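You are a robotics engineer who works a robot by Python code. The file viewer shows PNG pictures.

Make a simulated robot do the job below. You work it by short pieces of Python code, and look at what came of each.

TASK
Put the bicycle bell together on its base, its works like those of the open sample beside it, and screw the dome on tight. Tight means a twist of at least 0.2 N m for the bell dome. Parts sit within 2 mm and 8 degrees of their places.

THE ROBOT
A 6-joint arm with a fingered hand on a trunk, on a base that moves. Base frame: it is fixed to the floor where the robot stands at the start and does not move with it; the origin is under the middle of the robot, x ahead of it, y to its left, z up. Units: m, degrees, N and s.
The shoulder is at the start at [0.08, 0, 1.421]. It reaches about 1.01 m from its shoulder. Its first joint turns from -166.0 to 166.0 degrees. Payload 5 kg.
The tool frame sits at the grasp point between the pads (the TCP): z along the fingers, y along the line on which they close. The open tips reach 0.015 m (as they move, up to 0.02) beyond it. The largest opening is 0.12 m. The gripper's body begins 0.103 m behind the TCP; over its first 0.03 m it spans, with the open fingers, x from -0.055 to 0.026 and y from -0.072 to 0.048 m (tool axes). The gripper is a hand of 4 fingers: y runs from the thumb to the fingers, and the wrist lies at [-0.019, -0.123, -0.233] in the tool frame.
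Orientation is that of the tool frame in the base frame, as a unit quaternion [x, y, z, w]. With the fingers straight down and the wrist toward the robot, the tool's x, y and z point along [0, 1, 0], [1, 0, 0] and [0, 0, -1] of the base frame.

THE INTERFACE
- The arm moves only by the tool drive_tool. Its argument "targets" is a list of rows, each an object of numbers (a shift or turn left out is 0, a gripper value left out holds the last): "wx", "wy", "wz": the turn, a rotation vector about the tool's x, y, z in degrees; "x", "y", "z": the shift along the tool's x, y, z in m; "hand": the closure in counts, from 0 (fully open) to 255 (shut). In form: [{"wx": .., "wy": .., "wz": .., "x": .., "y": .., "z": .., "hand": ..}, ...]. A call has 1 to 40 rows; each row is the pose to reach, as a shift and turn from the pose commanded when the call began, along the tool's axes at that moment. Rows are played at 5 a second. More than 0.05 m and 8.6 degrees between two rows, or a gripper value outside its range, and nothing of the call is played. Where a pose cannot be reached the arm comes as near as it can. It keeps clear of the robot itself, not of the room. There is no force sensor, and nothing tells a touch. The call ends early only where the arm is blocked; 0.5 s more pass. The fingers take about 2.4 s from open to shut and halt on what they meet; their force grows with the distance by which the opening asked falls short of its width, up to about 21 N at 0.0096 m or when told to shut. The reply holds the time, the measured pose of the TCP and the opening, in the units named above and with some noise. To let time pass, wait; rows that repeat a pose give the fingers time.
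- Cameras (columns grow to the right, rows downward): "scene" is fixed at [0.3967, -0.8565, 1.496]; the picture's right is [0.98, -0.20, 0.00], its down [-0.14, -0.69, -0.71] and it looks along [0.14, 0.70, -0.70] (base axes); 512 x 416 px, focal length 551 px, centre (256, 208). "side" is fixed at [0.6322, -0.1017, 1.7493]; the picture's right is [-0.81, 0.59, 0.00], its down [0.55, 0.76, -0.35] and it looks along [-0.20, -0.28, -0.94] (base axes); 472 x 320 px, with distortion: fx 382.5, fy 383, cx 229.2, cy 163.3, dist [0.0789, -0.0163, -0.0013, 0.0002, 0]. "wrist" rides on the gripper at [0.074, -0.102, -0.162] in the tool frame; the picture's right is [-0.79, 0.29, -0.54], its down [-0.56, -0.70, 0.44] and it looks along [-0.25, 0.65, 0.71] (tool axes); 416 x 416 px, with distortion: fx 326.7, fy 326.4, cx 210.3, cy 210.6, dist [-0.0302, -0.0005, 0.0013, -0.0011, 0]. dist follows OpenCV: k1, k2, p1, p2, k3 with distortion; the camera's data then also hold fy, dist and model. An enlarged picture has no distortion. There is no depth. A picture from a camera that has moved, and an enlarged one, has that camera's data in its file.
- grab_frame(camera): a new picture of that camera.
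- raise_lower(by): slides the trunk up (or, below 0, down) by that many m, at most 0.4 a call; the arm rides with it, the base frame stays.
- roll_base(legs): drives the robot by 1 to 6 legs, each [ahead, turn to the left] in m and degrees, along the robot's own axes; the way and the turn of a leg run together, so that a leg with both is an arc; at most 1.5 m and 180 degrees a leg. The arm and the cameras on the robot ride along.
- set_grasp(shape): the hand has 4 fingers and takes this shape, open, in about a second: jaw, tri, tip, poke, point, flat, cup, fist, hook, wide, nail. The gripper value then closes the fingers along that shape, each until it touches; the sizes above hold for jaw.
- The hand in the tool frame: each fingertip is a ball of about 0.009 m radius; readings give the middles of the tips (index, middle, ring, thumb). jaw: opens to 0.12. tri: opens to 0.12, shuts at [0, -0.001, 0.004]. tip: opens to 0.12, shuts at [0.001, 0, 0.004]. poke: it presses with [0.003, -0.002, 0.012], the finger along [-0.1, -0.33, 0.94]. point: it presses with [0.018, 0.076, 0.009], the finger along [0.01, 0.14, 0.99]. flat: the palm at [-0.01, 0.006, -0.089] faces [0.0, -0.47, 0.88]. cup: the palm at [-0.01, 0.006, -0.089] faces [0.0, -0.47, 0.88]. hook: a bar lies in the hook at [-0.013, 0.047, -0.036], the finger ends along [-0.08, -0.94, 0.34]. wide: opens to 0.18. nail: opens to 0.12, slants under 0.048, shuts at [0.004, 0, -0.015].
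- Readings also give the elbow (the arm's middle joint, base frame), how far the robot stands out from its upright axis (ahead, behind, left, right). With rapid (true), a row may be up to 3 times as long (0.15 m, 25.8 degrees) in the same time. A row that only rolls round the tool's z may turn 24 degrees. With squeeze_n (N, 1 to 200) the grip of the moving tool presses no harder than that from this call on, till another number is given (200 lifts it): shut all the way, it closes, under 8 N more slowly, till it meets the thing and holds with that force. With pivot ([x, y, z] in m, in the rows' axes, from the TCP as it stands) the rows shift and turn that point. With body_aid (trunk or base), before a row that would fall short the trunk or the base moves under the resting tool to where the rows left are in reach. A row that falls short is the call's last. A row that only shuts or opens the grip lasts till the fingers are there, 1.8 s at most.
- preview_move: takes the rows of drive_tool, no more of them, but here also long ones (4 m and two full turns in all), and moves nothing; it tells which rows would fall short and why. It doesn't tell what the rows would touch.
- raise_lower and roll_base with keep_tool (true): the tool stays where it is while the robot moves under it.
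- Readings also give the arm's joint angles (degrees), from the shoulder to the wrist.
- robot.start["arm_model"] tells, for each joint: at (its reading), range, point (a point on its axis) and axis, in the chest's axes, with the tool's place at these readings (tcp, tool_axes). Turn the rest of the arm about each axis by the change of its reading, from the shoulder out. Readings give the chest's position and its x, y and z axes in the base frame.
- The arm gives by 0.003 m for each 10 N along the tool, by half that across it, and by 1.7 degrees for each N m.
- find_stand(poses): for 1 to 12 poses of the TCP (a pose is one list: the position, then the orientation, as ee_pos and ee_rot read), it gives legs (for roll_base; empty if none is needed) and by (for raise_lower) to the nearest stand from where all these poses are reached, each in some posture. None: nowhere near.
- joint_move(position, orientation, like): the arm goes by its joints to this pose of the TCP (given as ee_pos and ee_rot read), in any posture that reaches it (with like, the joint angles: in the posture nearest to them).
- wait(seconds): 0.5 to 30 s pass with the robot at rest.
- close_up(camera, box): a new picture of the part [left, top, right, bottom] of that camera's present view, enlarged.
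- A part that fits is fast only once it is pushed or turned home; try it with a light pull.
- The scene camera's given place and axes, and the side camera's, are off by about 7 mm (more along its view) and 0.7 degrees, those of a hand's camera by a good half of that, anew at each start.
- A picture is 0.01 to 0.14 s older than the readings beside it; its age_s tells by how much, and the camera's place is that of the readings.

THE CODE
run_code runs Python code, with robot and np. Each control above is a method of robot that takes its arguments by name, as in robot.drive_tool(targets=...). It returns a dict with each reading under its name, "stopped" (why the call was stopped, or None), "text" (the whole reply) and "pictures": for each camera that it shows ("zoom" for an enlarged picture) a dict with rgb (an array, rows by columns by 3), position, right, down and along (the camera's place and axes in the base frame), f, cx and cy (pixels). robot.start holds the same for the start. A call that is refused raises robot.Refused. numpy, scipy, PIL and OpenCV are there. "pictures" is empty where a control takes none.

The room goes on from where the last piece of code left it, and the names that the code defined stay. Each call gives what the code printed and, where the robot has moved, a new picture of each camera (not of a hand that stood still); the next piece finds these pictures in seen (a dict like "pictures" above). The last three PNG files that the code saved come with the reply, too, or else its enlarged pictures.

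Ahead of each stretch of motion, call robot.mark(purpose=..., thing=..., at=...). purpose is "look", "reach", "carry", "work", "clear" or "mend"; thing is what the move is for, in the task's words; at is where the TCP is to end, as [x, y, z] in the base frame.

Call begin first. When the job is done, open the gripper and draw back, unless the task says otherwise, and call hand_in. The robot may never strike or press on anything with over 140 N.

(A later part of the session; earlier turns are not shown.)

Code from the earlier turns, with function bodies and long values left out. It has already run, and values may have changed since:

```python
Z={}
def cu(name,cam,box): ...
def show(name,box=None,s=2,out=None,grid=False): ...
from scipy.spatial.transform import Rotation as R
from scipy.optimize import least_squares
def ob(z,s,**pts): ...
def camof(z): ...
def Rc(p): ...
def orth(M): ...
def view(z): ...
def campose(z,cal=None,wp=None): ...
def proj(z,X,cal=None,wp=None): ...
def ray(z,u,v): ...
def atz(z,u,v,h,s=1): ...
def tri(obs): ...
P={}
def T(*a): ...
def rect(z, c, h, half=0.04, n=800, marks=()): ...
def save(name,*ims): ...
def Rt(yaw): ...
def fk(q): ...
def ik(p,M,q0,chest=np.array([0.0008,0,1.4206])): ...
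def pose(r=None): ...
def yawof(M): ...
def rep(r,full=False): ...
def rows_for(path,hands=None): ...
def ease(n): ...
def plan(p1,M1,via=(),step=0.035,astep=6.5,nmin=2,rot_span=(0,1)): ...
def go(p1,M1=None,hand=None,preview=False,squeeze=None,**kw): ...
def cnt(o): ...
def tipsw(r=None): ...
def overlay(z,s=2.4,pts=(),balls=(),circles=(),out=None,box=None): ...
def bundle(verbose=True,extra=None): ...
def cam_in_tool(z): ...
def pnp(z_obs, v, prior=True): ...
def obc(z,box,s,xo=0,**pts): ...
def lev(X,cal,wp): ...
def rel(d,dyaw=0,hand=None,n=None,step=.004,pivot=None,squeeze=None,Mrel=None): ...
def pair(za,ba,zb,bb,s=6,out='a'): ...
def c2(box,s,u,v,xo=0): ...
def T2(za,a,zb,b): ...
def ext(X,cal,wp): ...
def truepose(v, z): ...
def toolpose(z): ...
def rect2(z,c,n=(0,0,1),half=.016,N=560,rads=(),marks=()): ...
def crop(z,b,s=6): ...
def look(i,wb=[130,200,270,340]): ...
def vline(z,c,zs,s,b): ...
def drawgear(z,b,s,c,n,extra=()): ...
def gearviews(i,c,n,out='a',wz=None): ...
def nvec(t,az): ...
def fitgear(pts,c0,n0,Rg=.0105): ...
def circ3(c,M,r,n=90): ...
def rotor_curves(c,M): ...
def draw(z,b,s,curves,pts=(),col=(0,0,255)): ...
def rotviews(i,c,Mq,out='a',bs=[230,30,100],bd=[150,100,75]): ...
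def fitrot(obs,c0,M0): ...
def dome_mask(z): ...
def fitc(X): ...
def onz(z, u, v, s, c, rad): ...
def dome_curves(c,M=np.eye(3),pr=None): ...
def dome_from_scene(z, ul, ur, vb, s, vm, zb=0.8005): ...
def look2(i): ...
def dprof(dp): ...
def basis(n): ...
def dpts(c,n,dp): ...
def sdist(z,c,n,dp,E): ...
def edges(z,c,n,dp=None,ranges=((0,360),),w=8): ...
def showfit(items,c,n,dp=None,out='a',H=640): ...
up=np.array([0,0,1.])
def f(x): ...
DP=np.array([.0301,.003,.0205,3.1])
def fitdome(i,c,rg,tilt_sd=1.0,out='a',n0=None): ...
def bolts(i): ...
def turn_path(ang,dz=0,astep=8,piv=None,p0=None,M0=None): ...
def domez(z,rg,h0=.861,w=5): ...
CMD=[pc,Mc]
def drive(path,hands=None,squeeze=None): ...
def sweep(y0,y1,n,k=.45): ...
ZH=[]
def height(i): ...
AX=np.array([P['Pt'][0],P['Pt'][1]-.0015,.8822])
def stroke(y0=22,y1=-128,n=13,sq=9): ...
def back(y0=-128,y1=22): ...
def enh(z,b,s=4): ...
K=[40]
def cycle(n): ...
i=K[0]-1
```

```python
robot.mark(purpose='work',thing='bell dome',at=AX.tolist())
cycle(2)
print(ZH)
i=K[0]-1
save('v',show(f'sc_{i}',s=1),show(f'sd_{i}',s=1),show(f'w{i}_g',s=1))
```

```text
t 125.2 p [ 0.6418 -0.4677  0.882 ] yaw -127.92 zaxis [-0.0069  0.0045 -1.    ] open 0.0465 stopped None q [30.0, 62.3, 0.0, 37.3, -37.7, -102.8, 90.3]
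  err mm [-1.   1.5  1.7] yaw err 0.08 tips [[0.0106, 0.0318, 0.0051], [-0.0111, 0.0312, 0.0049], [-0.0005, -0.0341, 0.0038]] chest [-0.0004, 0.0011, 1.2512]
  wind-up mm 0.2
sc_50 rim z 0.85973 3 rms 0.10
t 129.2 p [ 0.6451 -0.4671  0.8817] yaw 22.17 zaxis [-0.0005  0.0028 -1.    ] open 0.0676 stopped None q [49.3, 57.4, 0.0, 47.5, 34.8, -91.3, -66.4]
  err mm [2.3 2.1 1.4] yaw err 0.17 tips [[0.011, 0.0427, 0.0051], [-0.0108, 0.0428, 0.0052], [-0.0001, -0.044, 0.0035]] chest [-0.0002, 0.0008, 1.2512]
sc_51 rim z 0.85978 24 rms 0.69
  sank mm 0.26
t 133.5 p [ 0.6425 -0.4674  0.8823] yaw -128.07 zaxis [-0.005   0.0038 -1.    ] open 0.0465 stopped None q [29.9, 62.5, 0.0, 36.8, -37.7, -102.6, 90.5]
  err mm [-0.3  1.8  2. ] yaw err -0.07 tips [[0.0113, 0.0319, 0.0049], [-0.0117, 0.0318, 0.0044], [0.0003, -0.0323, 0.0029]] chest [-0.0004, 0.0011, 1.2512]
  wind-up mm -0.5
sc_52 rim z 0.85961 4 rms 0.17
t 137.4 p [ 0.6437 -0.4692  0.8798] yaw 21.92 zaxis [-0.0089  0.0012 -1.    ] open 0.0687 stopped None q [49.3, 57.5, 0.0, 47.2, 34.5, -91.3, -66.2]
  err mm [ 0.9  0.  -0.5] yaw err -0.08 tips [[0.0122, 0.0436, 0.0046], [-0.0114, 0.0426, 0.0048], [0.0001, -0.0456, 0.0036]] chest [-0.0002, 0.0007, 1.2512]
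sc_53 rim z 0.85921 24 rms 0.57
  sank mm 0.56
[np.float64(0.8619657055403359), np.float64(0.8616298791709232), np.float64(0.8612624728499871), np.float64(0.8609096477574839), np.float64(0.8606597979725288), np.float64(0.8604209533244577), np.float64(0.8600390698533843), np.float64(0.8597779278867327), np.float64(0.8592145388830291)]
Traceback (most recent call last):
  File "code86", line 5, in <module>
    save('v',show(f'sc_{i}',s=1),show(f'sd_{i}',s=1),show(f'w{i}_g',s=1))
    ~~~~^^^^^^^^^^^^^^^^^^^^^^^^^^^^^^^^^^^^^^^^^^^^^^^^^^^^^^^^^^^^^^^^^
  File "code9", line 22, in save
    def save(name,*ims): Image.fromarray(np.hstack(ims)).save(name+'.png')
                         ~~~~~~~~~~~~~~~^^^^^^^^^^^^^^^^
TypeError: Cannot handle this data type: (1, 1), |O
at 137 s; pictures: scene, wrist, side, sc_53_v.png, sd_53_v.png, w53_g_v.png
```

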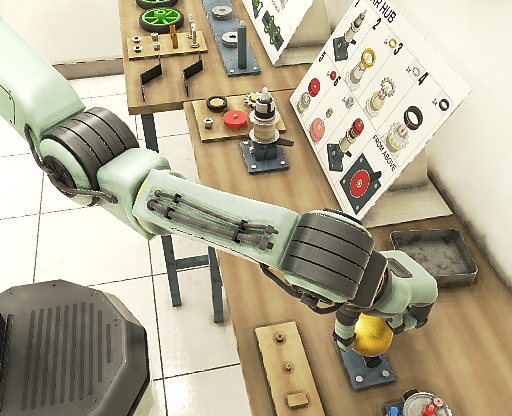

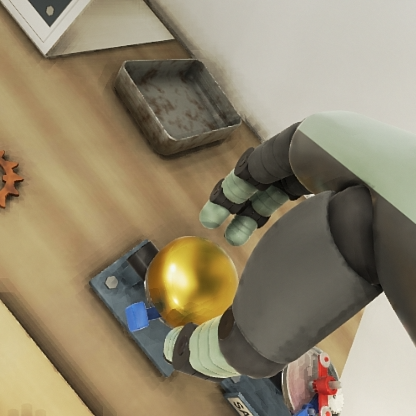

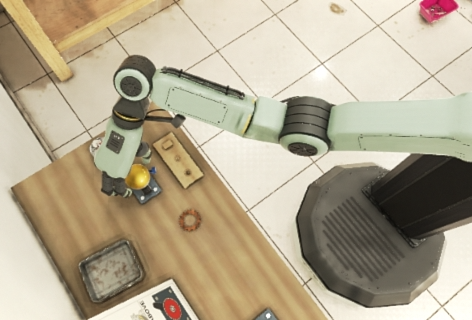

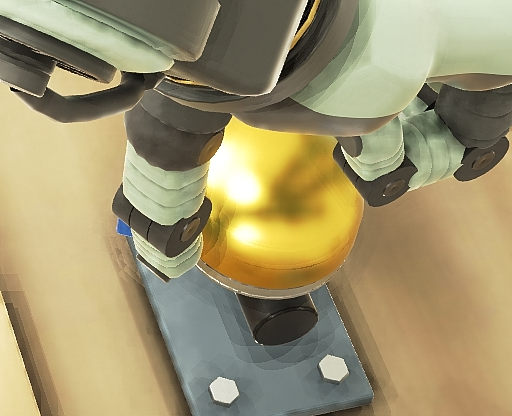

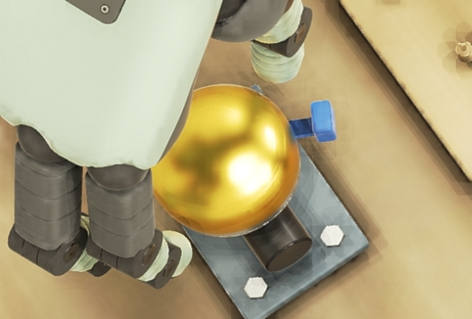

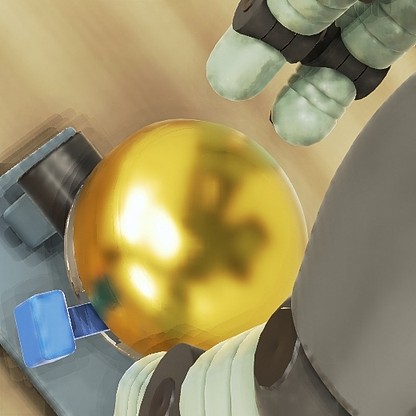

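```python
cycle(2)
print(np.round(ZH,5))
i=K[0]-1
show(f'sc_{i}',s=2);show(f'sd_{i}',s=2)
```

```text
t 141.5 p [ 0.6427 -0.4668  0.8819] yaw -128.28 zaxis [-0.0088  0.0052 -0.9999] open 0.0462 stopped None q [29.9, 62.8, 0.0, 36.1, -37.7, -102.5, 90.9]
  err mm [-0.1  2.4  1.6] yaw err -0.28 tips [[0.0107, 0.0316, 0.0046], [-0.0112, 0.031, 0.0052], [-0.0011, -0.0335, 0.003]] chest [-0.0007, 0.0012, 1.2512]
  wind-up mm 0.8
sc_54 rim z 0.85913 3 rms 0.25
t 145.6 p [ 0.6436 -0.4678  0.8821] yaw 22.02 zaxis [-0.0027  0.0067 -1.    ] open 0.0687 stopped None q [49.4, 57.5, 0.0, 47.1, 34.9, -91.2, -66.3]
  err mm [0.8 1.4 1.8] yaw err 0.02 tips [[0.0108, 0.0434, 0.0053], [-0.0109, 0.0432, 0.0054], [0.0004, -0.0451, 0.0041]] chest [-0.0003, 0.0008, 1.2512]
sc_55 rim z 0.85898 24 rms 0.41
  sank mm 0.23
t 149.8 p [ 0.6446 -0.4696  0.8828] yaw -127.92 zaxis [-0.0032 -0.0031 -1.    ] open 0.0443 stopped None q [29.9, 62.5, 0.0, 36.8, -37.8, -102.3, 90.6]
  err mm [ 1.8 -0.4  2.5] yaw err 0.08 tips [[0.0117, 0.0302, 0.0053], [-0.012, 0.0318, 0.0047], [0.0001, -0.0337, 0.0034]] chest [0.0005, 0.0007, 1.2522]
  wind-up mm -0.2
sc_56 rim z 0.85911 4 rms 0.25
t 153.8 p [ 0.6435 -0.4683  0.8821] yaw 22.02 zaxis [-0.0044  0.0006 -1.    ] open 0.0685 stopped None q [49.3, 57.3, 0.0, 47.7, 34.6, -91.4, -66.1]
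  err mm [0.7 0.9 1.8] yaw err 0.02 tips [[0.0107, 0.0434, 0.0053], [-0.0126, 0.0432, 0.0045], [0.0002, -0.0448, 0.0027]] chest [0.001, 0.0004, 1.2522]
sc_57 rim z 0.85890 24 rms 0.25
  sank mm 0.09
[0.862  0.8616 0.8613 0.8609 0.8607 0.8604 0.86   0.8598 0.8592 0.859  0.8589]
at 154 s; pictures: scene, wrist, side, sc_57_v.png, sd_57_v.png
```

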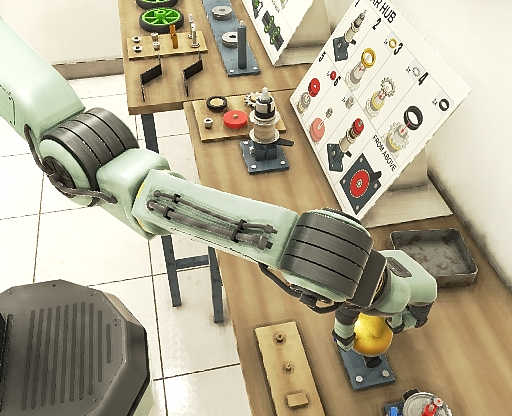

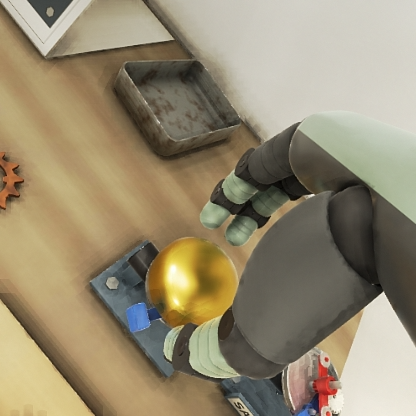

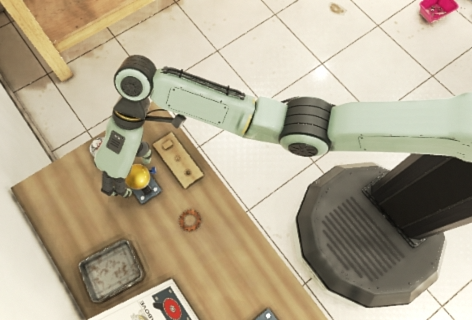

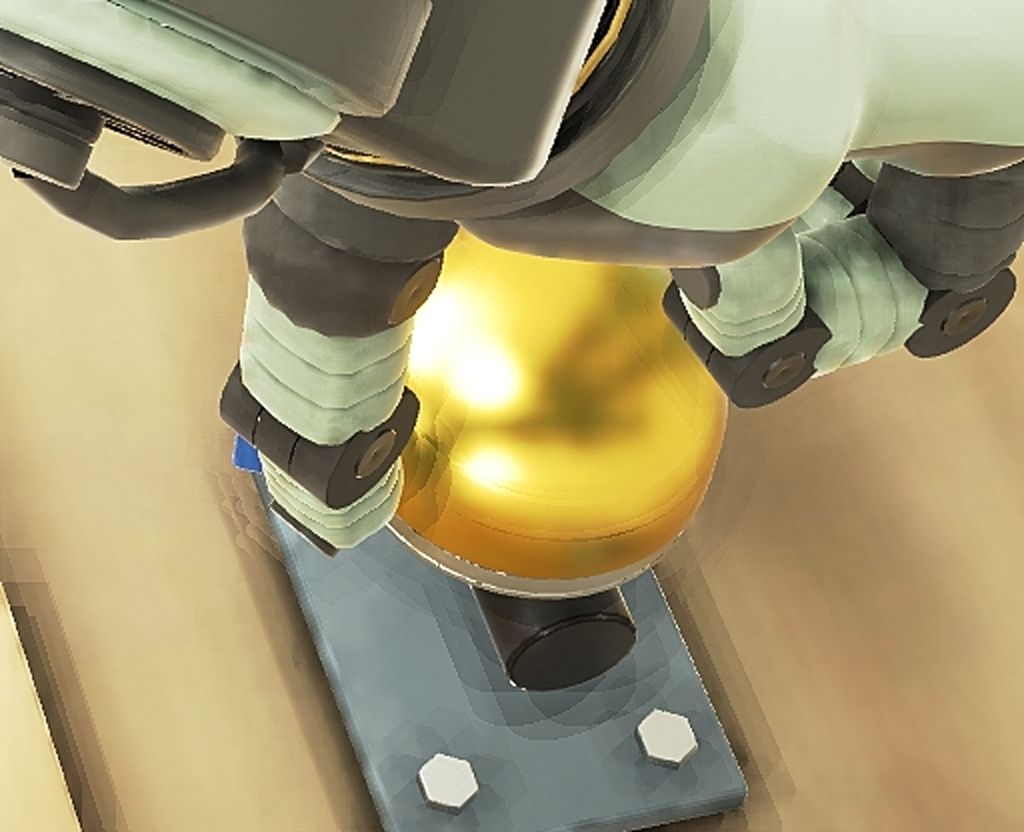

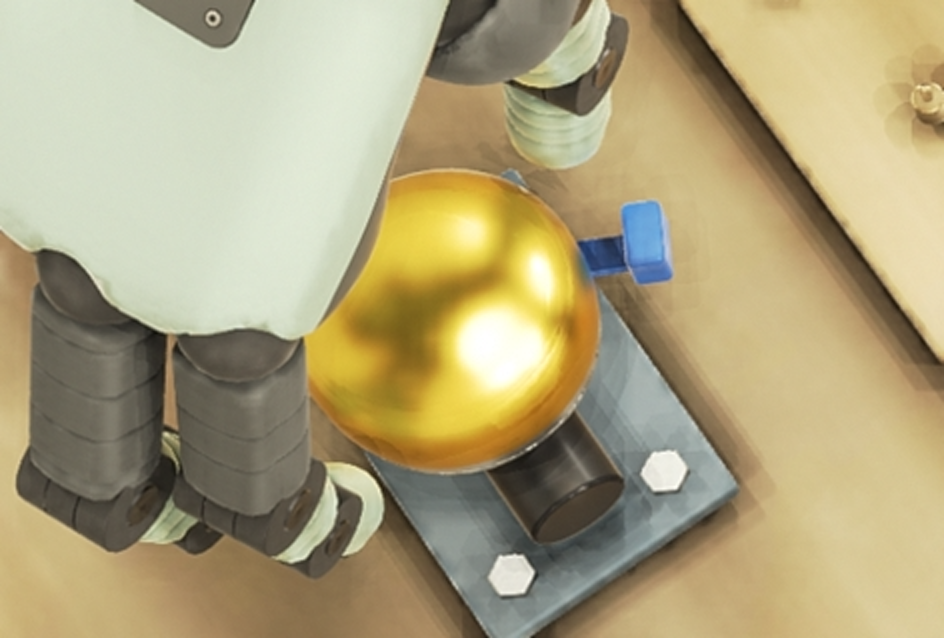

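```python
r=robot.grab_frame(camera='wrist'); print({k:v for k,v in r.items() if k not in('pictures',)})
```

```text
{'stopped': None, 'text': 'taken', 'taken': ''}
at 154 s; pictures: none, as the robot has not moved
```

```python
AL=np.array([0.6428,-0.4688,0.8735])
robot.mark(purpose='work',thing='bell dome',at=AL.tolist())
ys=[10,-10,-28,-39,-43,-43]; zs=[0,0,0,.0,.6,1]
path=[(AX+(AL-AX)*z,Rt(y)) for y,z in zip(ys,zs)]
r=drive(path,[cnt(.068)]*3+[cnt(.065)]*3)
i=K[0]; look2(i); K[0]+=1; height(i)
show(f'sc_{i}',s=2);show(f'sd_{i}',s=2);show(f'w{i}_g',s=2)
A=[robot.grab_frame(camera='wrist')['pictures']['wrist'] for _ in range(5)]
print([np.round(a['position'],4) for a in A])
```

```text
t 155.5 p [ 0.6429 -0.4682  0.8727] yaw -43.08 zaxis [-0.0032  0.0073 -1.    ] open 0.0649 stopped None q [40.9, 41.0, 0.0, 79.1, -1.3, -83.5, 2.1]
  err mm [ 0.1  0.6 -0.8] yaw err -0.08 tips [[0.0105, 0.0407, 0.0052], [-0.0127, 0.0423, 0.005], [-0.0001, -0.0435, 0.0028]] chest [0.001, 0.0003, 1.2522]
sc_58 rim z 0.85895 23 rms 0.26
[array([ 0.6202, -0.3465,  1.0358]), array([ 0.6202, -0.3465,  1.0358]), array([ 0.6202, -0.3465,  1.0358]), array([ 0.6202, -0.3465,  1.0358]), array([ 0.6202, -0.3465,  1.0358])]
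at 155 s; pictures: scene, wrist, side, sc_58_v.png, sd_58_v.png, w58_g_v.png
```

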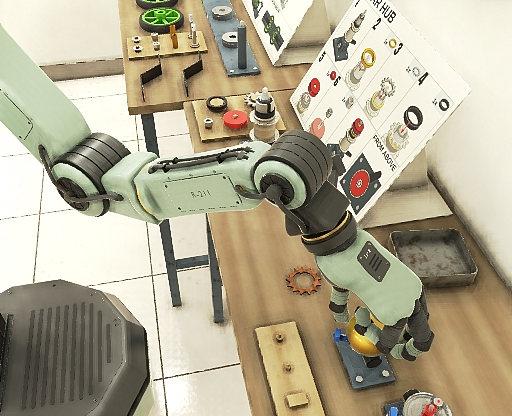

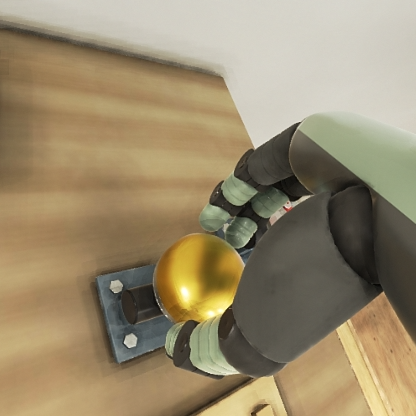

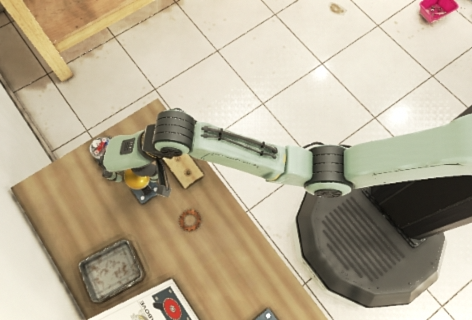

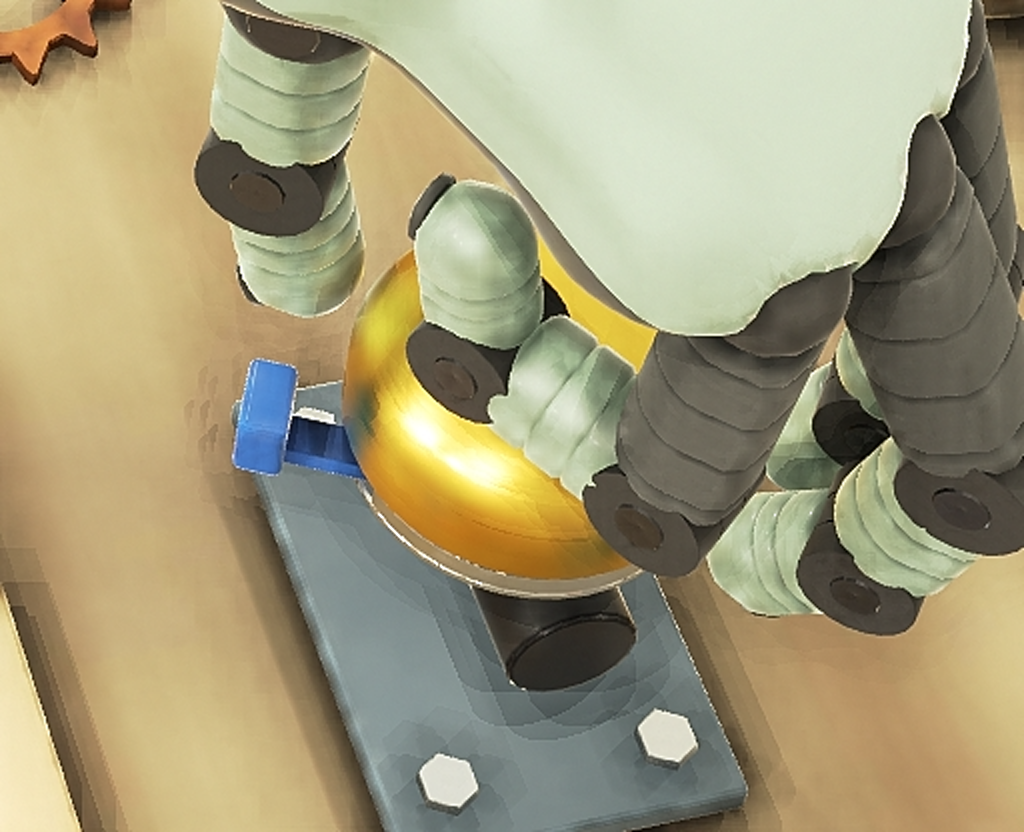

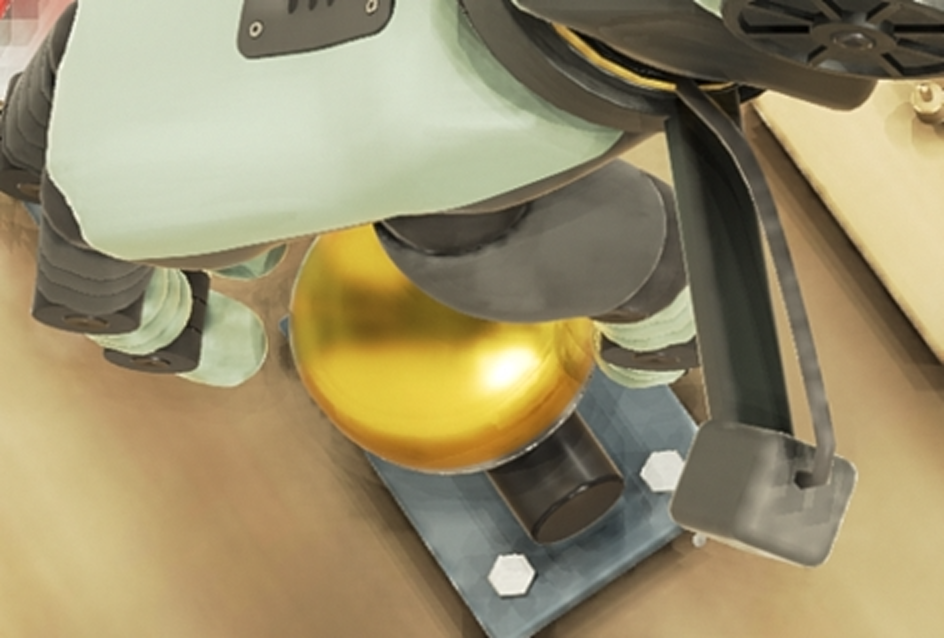

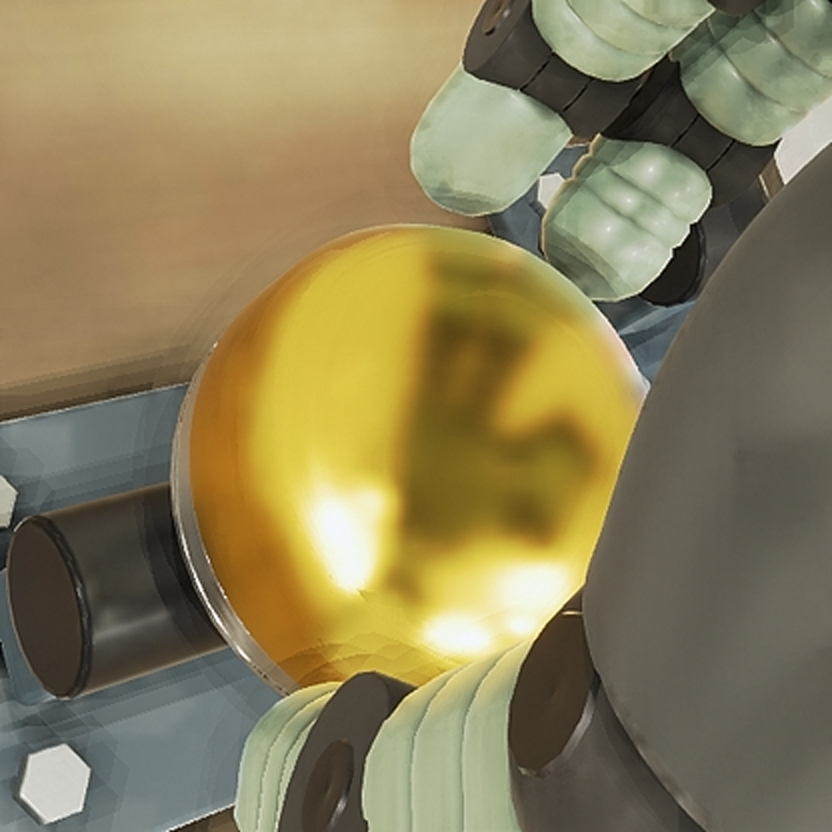

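```python
def lowstroke(y0=-43,y1=-133,n=10,sq=12):
    path=[(AL,Rt(y0))]*2+[(AL,Rt(y)) for y in sweep(y0,y1,n)]
    return drive(path,[cnt(.038)]*len(path),squeeze=sq)
r=lowstroke()
i=K[0]; look2(i); K[0]+=1
WF={i:robot.grab_frame(camera='wrist')['pictures']['wrist']}
t=np.array(r['fingertips']); print('  wind-up mm %.1f'%(((t[0,0]+t[1,0])/2-t[3,0])*1000)); domez(f'sc_{i}',[(105,116)],h0=ZH[-1])
show(f'sc_{i}',s=2);show(f'w{i}_g',s=2); print(r['text'])
```

```text
t 159.1 p [ 0.6434 -0.47    0.8774] yaw -133.18 zaxis [ 0.0011 -0.0026 -1.    ] open 0.0516 stopped None q [30.0, 67.1, 0.0, 26.1, -36.7, -100.4, 98.6]
  err mm [ 0.6 -1.2  3.9] yaw err -0.18 tips [[0.0112, 0.0333, 0.0029], [-0.0112, 0.0355, 0.0054], [0.0022, -0.0363, 0.0026]] chest [0.0008, 0.0006, 1.2522]
  wind-up mm -2.2
sc_59 none
clock: 159.1
ee_pos: [0.6434, -0.47, 0.8774]
ee_rot: [0.93, -0.368, 0.001, 0.001]
opening: 0.0516
shape: tri
fingertips: [[0.0112, 0.0333, 0.0029], [-0.0112, 0.0355, 0.0054], [-0.0332, -0.0076, -0.0716], [0.0022, -0.0363, 0.0026]]
joint angles: [30.0, 67.1, 0.0, 26.1, -36.7, -100.4, 98.6]
elbow: [0.4182, -0.1942, 1.1283]
joints allow a turn about the tool's z of: [0.0, -170.0]
trunk travel left (down, up): [-0.53, 0.31]
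robot x, y, heading: [0.0027, -0.0022, 0.1]
stands out: [0.796, 0.296, 0.338, 0.532]
chest position: [0.0008, 0.0006, 1.2522]
chest axes: [[1.0, -0.0001, 0.0002], [0.0001, 1.0, -0.0001], [-0.0002, 0.0001, 1.0]]
at 159 s; pictures: scene, wrist, side, sc_59_v.png, w59_g_v.png
```

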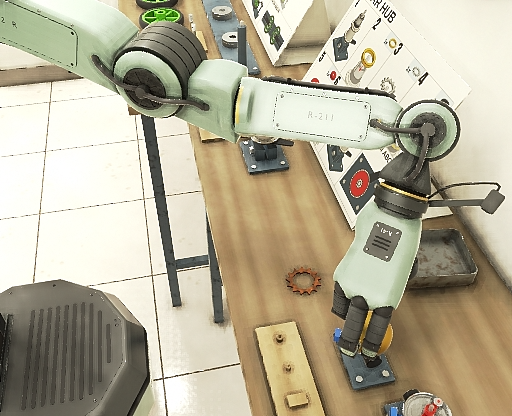

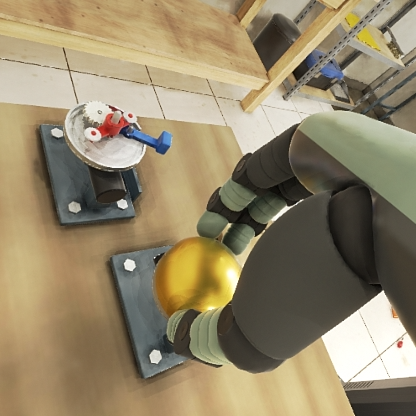

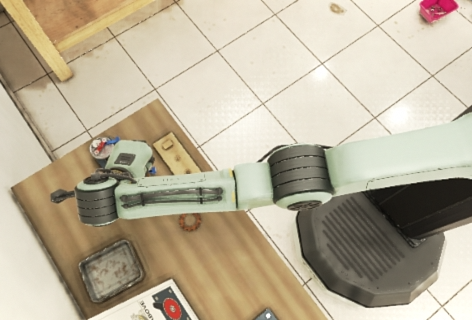

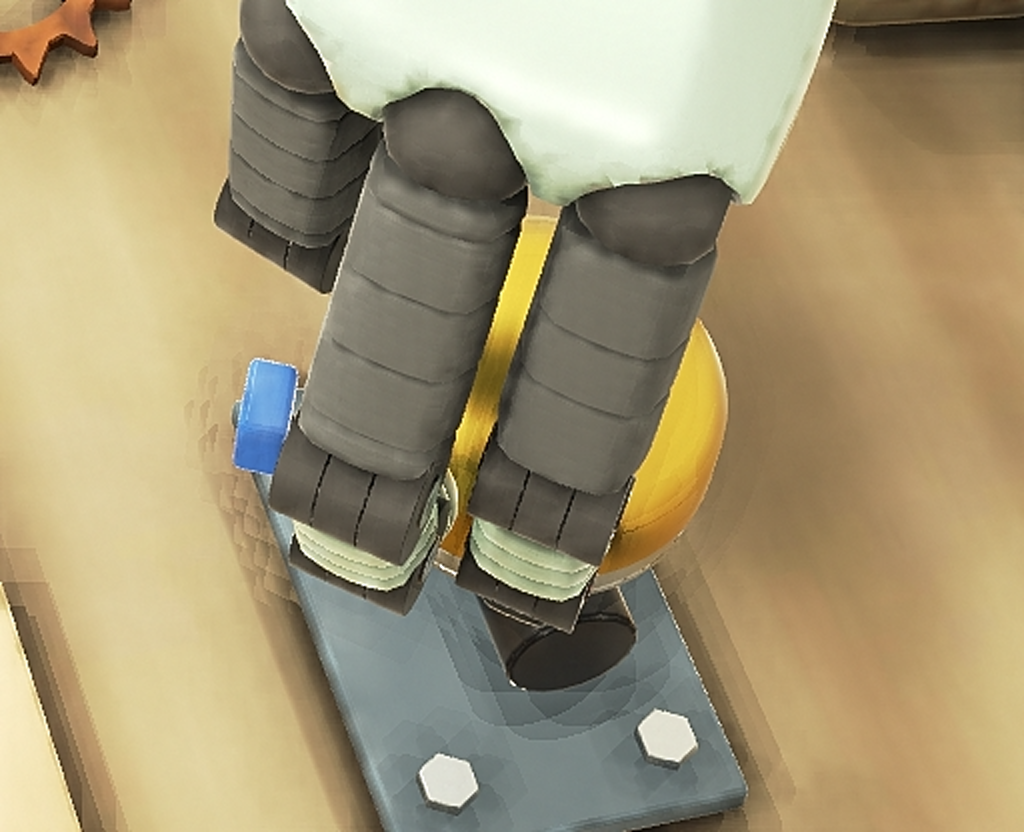

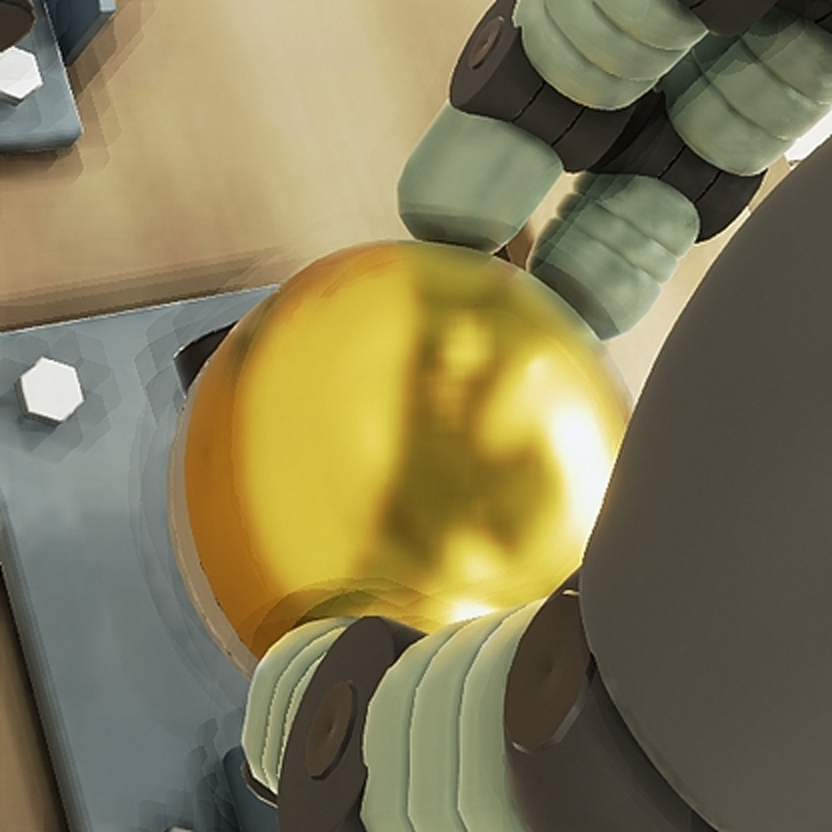

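```python
from PIL import Image
ims=[]
for i in (50,52,54,56,59):
    a=Z[f'sc_{i}']['rgb']; ims.append(np.array(Image.fromarray(a[80:320,230:380]).resize((300,480),Image.BICUBIC)))
save('cmp',*ims)
def vedge(a,xs,y0,y1):
    b=a[y0:y1,xs[0]:xs[1]].astype(float); s=(b[...,0]-b[...,2]).mean(1); g=np.gradient(s); k=np.argmax(abs(g)); w=abs(g[max(k-3,0):k+4]); return y0+(w*np.arange(max(k-3,0),max(k-3,0)+len(w))).sum()/w.sum()
for i in (46,48,50,52,54,56,59):
    if f'sc_{i}' in Z: print(i,vedge(Z[f'sc_{i}']['rgb'],(266,274),95,125))
print(Z['sc_59']['f'],Z['sc_59']['rgb'].shape)
```

```text
46 111.16121495327103
48 109.20481927710844
50 113.98135964912281
52 117.02085889570552
54 119.71660424469414
56 122.70748299319727
59 98.960362400906
2290.6 (416, 512, 3)
at 159 s; pictures: cmp.png
```

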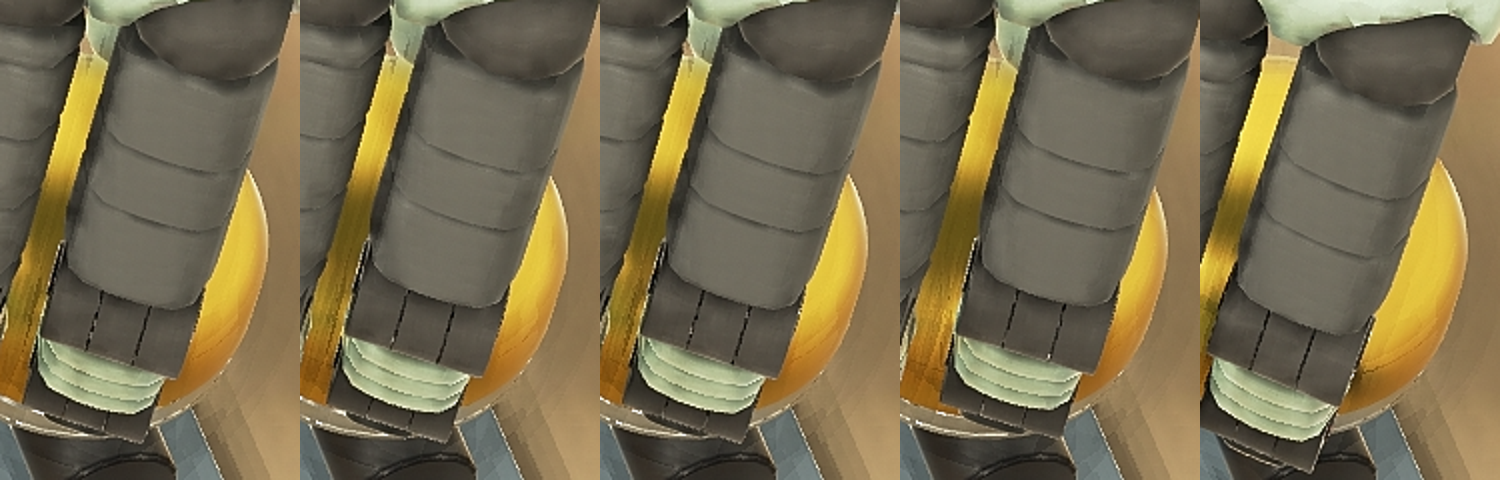

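```python
import cv2
def wshots(n=4):
    return np.mean([robot.grab_frame(camera='wrist')['pictures']['wrist']['rgb'].astype(np.float32) for _ in range(n)],0)
BOX=[[30,90,180,240],[200,0,350,150],[100,240,200,390],[0,0,150,150]]
def wzooms(tag):
    return [cu(f'{tag}_{k}','wrist',b) for k,b in enumerate(BOX)]
L0=wshots(); LZ0=wzooms('L0'); cu('scL0','scene',[340,120,512,400])
r=drive([(AL,Rt(-133))]*2,[cnt(.065)]*2)
U0=wshots(); UZ0=wzooms('U0'); cu('scU0','scene',[340,120,512,400])
i=K[0]; look2(i); K[0]+=1
save('cmp',L0.astype(np.uint8),U0.astype(np.uint8))
```

```text
t 160.5 p [ 0.6429 -0.4696  0.8738] yaw -133.18 zaxis [-0.0015  0.007  -1.    ] open 0.0651 stopped None q [30.1, 67.1, 0.0, 25.8, -36.3, -100.3, 98.6]
  err mm [ 0.1 -0.8  0.3] yaw err -0.18 tips [[0.0111, 0.0421, 0.0039], [-0.0108, 0.0427, 0.005], [0.0004, -0.0434, 0.003]] chest [-0.0002, -0.0011, 1.2522]
at 161 s; pictures: scene, wrist, side, cmp.png
```

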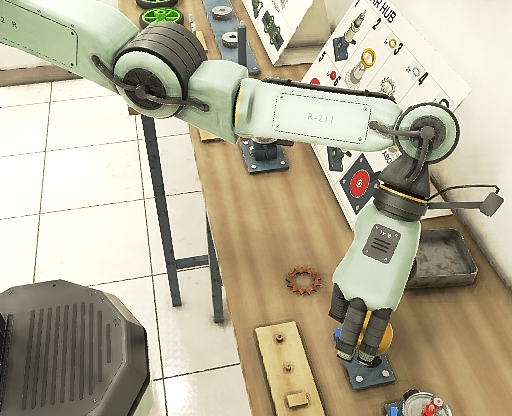

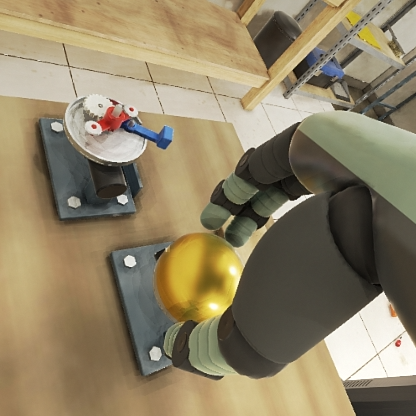

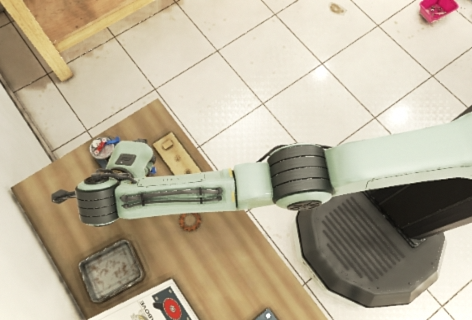

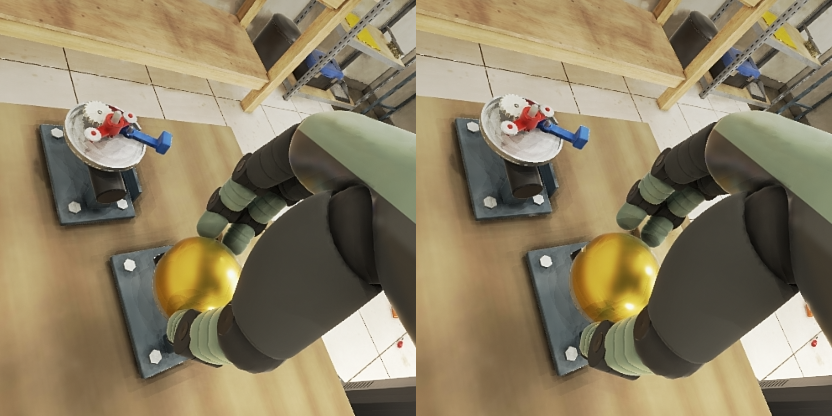

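```python
def spring(L,U,viz=False):
    pic=robot.grab_frame(camera='wrist')['pictures']['wrist']
    Kc=np.array([[326.7,0,210.3],[0,326.4,210.6],[0,0,1]]); D=np.array([-0.0302,-0.0005,0.0013,-0.0011,0])
    gl=cv2.cvtColor(L.astype(np.uint8),cv2.COLOR_RGB2GRAY); gu=cv2.cvtColor(U.astype(np.uint8),cv2.COLOR_RGB2GRAY)
    m=np.full(gl.shape,255,np.uint8)
    cv2.fillPoly(m,[np.array([[140,270],[185,215],[230,140],[300,100],[416,105],[416,330],[330,350],[270,390],[150,380],[160,320]])],0)
    p=cv2.goodFeaturesToTrack(gu,400,.01,6,mask=m); q,st,e=cv2.calcOpticalFlowPyrLK(gu,gl,p,None,winSize=(15,15),maxLevel=2)
    p=p[st[:,0]==1]; q=q[st[:,0]==1]
    a=cv2.undistortPoints(p,Kc,D)[:,0]; b=cv2.undistortPoints(q,Kc,D)[:,0]
    C=np.array([pic['right'],pic['down'],pic['along']]).T; o=np.array(pic['position'])
    d=(C@np.c_[a,np.ones(len(a))].T).T
    # depth: bench where the ray meets it, else about the floor / far bench
    s=(0.83-o[2])/d[:,2]; X=o+s[:,None]*d
    on=(d[:,2]<0)&(X[:,0]>.47)&(X[:,1]>-.72)
    sf=np.minimum(np.where(d[:,2]<0,(0.3-o[2])/d[:,2],3),2.0); X[~on]=(o+sf[:,None]*d)[~on]
    c=CMD[0]
    def f(x):
        Rm=R.from_rotvec(x[:3]).as_matrix(); o2=c+Rm@(o-c)+x[3:]; Y=(X-o2)@(Rm@C); return ((Y[:,:2]/Y[:,2:]-b)*326.5).ravel()
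    s=least_squares(f,np.zeros(6),loss='soft_l1',f_scale=.15,x_scale=[.01]*3+[.001]*3)
    J=s.jac; cov=np.linalg.inv(J.T@J)*np.median(abs(s.fun))**2*2.2
    print('loaded - free: rot deg',np.degrees(s.x[:3]).round(3),'+-',np.degrees(np.sqrt(np.diag(cov))[:3]).round(3),'shift mm',(s.x[3:]*1000).round(2),'n',len(a),on.sum(),'med res',np.median(abs(s.fun)).round(3))
    print('twist about N m %.2f'%(np.degrees(s.x[2])/1.7)); return s.x
x=spring(L0,U0)
```

```text
loaded - free: rot deg [-0.522 -0.187 -0.032] +- [0.016 0.012 0.008] shift mm [ 0.64 -1.55  3.32] n 303 156 med res 0.24
twist about N m -0.02
at 161 s; pictures: none, as the robot has not moved
```

```python
def lowback(y0=-133,y1=-43):
    path=[(AL,Rt(y)) for y in sweep(y0,y1,6,k=.7)]
    return drive(path,[cnt(.065)]*len(path))
r=lowback()
i=K[0]; look2(i); K[0]+=1; height(i); print(np.round(ZH,5))
def hmean(n=6):
    v=[]
    for k in range(n):
        cu('tmp','scene',[322,285,412,385]); c=np.array([*P['Pt'][:2],ZH[-1]]); E=edges('tmp',c,up,ranges=[(60,130)],w=5)
        s=least_squares(lambda x:sdist('tmp',c+[0,0,x[0]],up,DP,E),[0.],x_scale=1e-3,loss='soft_l1',f_scale=.5); v.append(ZH[-1]+s.x[0])
    print('rim mean %.5f sd %.5f'%(np.mean(v),np.std(v))); return np.mean(v)
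hmean()
save('cmp',*[np.array(Image.fromarray(Z[f'sc_{j}']['rgb'][230:320,160:330]).resize((680,360),Image.BICUBIC)) for j in (58,i)])
```

```text
t 162.6 p [ 0.6426 -0.4668  0.8751] yaw -42.97 zaxis [-0.0042  0.0047 -1.    ] open 0.0649 stopped None q [40.9, 41.1, 0.0, 79.3, -1.3, -83.8, 1.9]
  err mm [-0.2  2.   1.6] yaw err 0.03 tips [[0.0121, 0.0409, 0.004], [-0.0108, 0.0427, 0.005], [0.0004, -0.0434, 0.003]] chest [-0.0002, -0.0009, 1.2522]
sc_61 rim z 0.85892 24 rms 0.26
[0.862  0.8616 0.8613 0.8609 0.8607 0.8604 0.86   0.8598 0.8592 0.859  0.8589 0.8589 0.8589]
Traceback (most recent call last):
  File "code94", line 12, in <module>
    hmean()
    ~~~~~^^
  File "code94", line 10, in hmean
    s=least_squares(lambda x:sdist('tmp',c+[0,0,x[0]],up,DP,E),[0.],x_scale=1e-3,loss='soft_l1',f_scale=.5); v.append(ZH[-1]+s.x[0])
  File "code94", line 10, in <lambda>
    s=least_squares(lambda x:sdist('tmp',c+[0,0,x[0]],up,DP,E),[0.],x_scale=1e-3,loss='soft_l1',f_scale=.5); v.append(ZH[-1]+s.x[0])
                             ~~~~~^^^^^^^^^^^^^^^^^^^^^^^^^^^^
  File "code74", line 14, in sdist
    U=proj(z,dpts(c,n,dp)); eq=ConvexHull(U).equations; return (E@eq[:,:2].T+eq[:,2]).max(1)
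                                                                ~^~~~~~~~~~~
ValueError: matmul: Input operand 1 has a mismatch in its core dimension 0, with gufunc signature (n?,k),(k,m?)->(n?,m?) (size 2 is different from 0)
at 163 s; pictures: scene, wrist, side, 380_zoom.png, 381_zoom.png, 382_zoom.png
```

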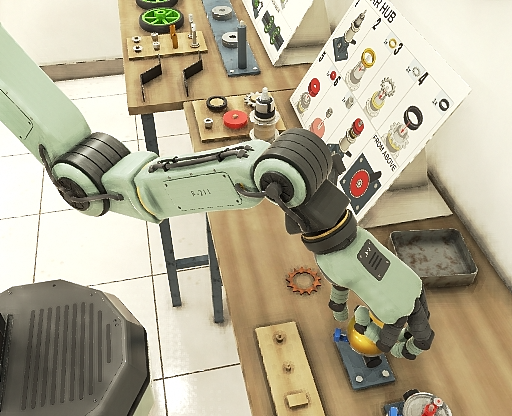

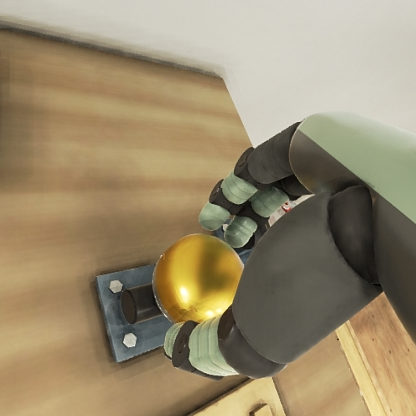

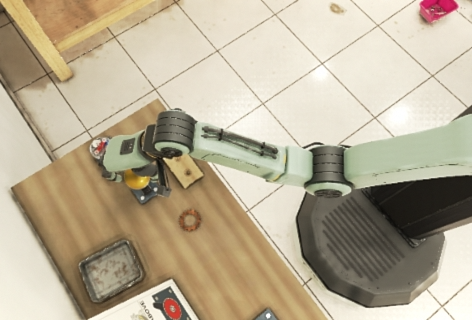

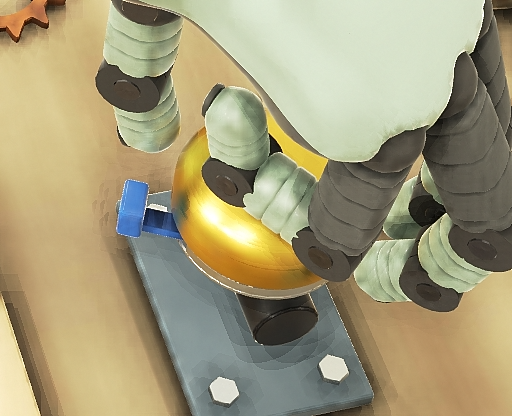

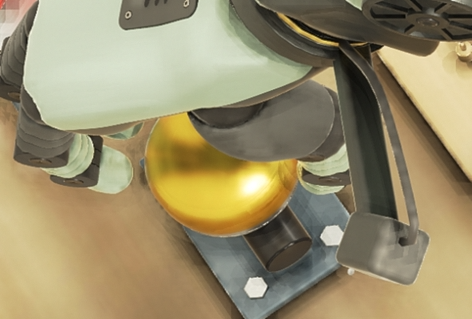

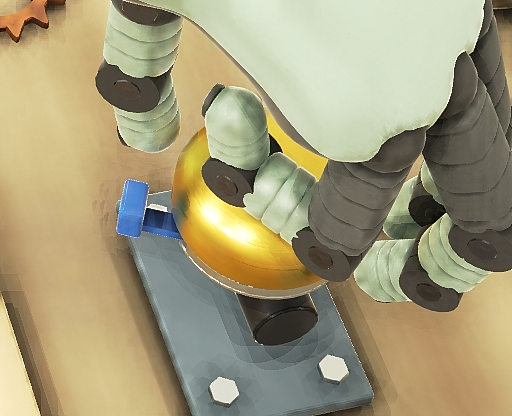

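```python
def rimprof(z,xs=range(205,300)):
    a=Z[z]['rgb'].astype(float); out=[]
    s=(a[...,0]-a[...,2])/(a.sum(2)+30)
    return s
from scipy import ndimage as ndi
def rimy(z):
    s=rimprof(z); ys=[]
    for x in range(205,300):
        c=s[255:300,x]; 
        # lowest gold-to-grey crossing
        th=0.25; k=np.where((c[:-1]>=th)&(c[1:]<th))[0]
        if len(k)==0: ys.append(np.nan); continue
        k=k[-1]; ys.append(255+k+(c[k]-th)/(c[k]-c[k+1]))
    return np.array(ys)
ref=rimy('sc_58')
for j in (39,41,43,45,47,49,51,53,55,57,58,61):
    if f'sc_{j}' in Z:
        d=rimy(f'sc_{j}')-ref; d=d[np.isfinite(d)]; d=d[abs(d-np.median(d))<1.2]; print(j,'dy px %.3f'%d.mean(),'sd %.2f'%d.std(),len(d))
save('cmp',*[np.array(Image.fromarray(Z[f'sc_{j}']['rgb'][230:320,160:330]).resize((680,360),Image.BICUBIC)) for j in (58,61)])
```

```text
39 dy px -5.062 sd 0.47 91
41 dy px -4.485 sd 0.40 92
43 dy px -3.867 sd 0.37 91
45 dy px -3.357 sd 0.34 91
47 dy px -2.754 sd 0.35 91
49 dy px -2.092 sd 0.34 88
51 dy px -1.448 sd 0.37 87
53 dy px -0.594 sd 0.43 90
55 dy px -0.099 sd 0.32 92
57 dy px 0.099 sd 0.21 93
58 dy px 0.000 sd 0.00 95
61 dy px 0.026 sd 0.13 93
at 163 s; pictures: cmp.png
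```

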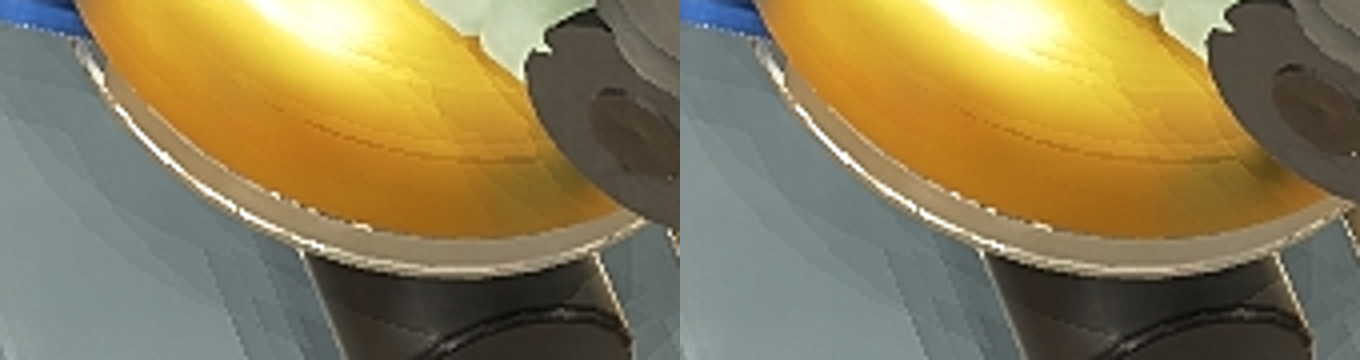

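```python
print(np.round(DP,4))
from scipy.ndimage import gaussian_filter as gf
def hp(z,box,g=10):
    a=Z[z]['rgb'].astype(float)[box[1]:box[3],box[0]:box[2]]; l=a[...,1]; h=(gf(l,1.0)-gf(l,5))
    return np.array(Image.fromarray(np.clip(128+g*h,0,255).astype(np.uint8)).resize((500,500),Image.BICUBIC).convert('RGB'))
save('cmp',*[hp(f'w{j}_g',[60,110,320,370]) for j in (53,55,57)])
save('cmp2',*[hp(f'w{j}_g',[70,100,330,360]) for j in (58,61)])
save('cmp3',*[hp(f'sd_{j}',[140,80,305,245]) for j in (53,55,57)])
```

```text
[0.0301 0.003  0.0205 3.1   ]
at 163 s; pictures: cmp.png, cmp2.png, cmp3.png
```

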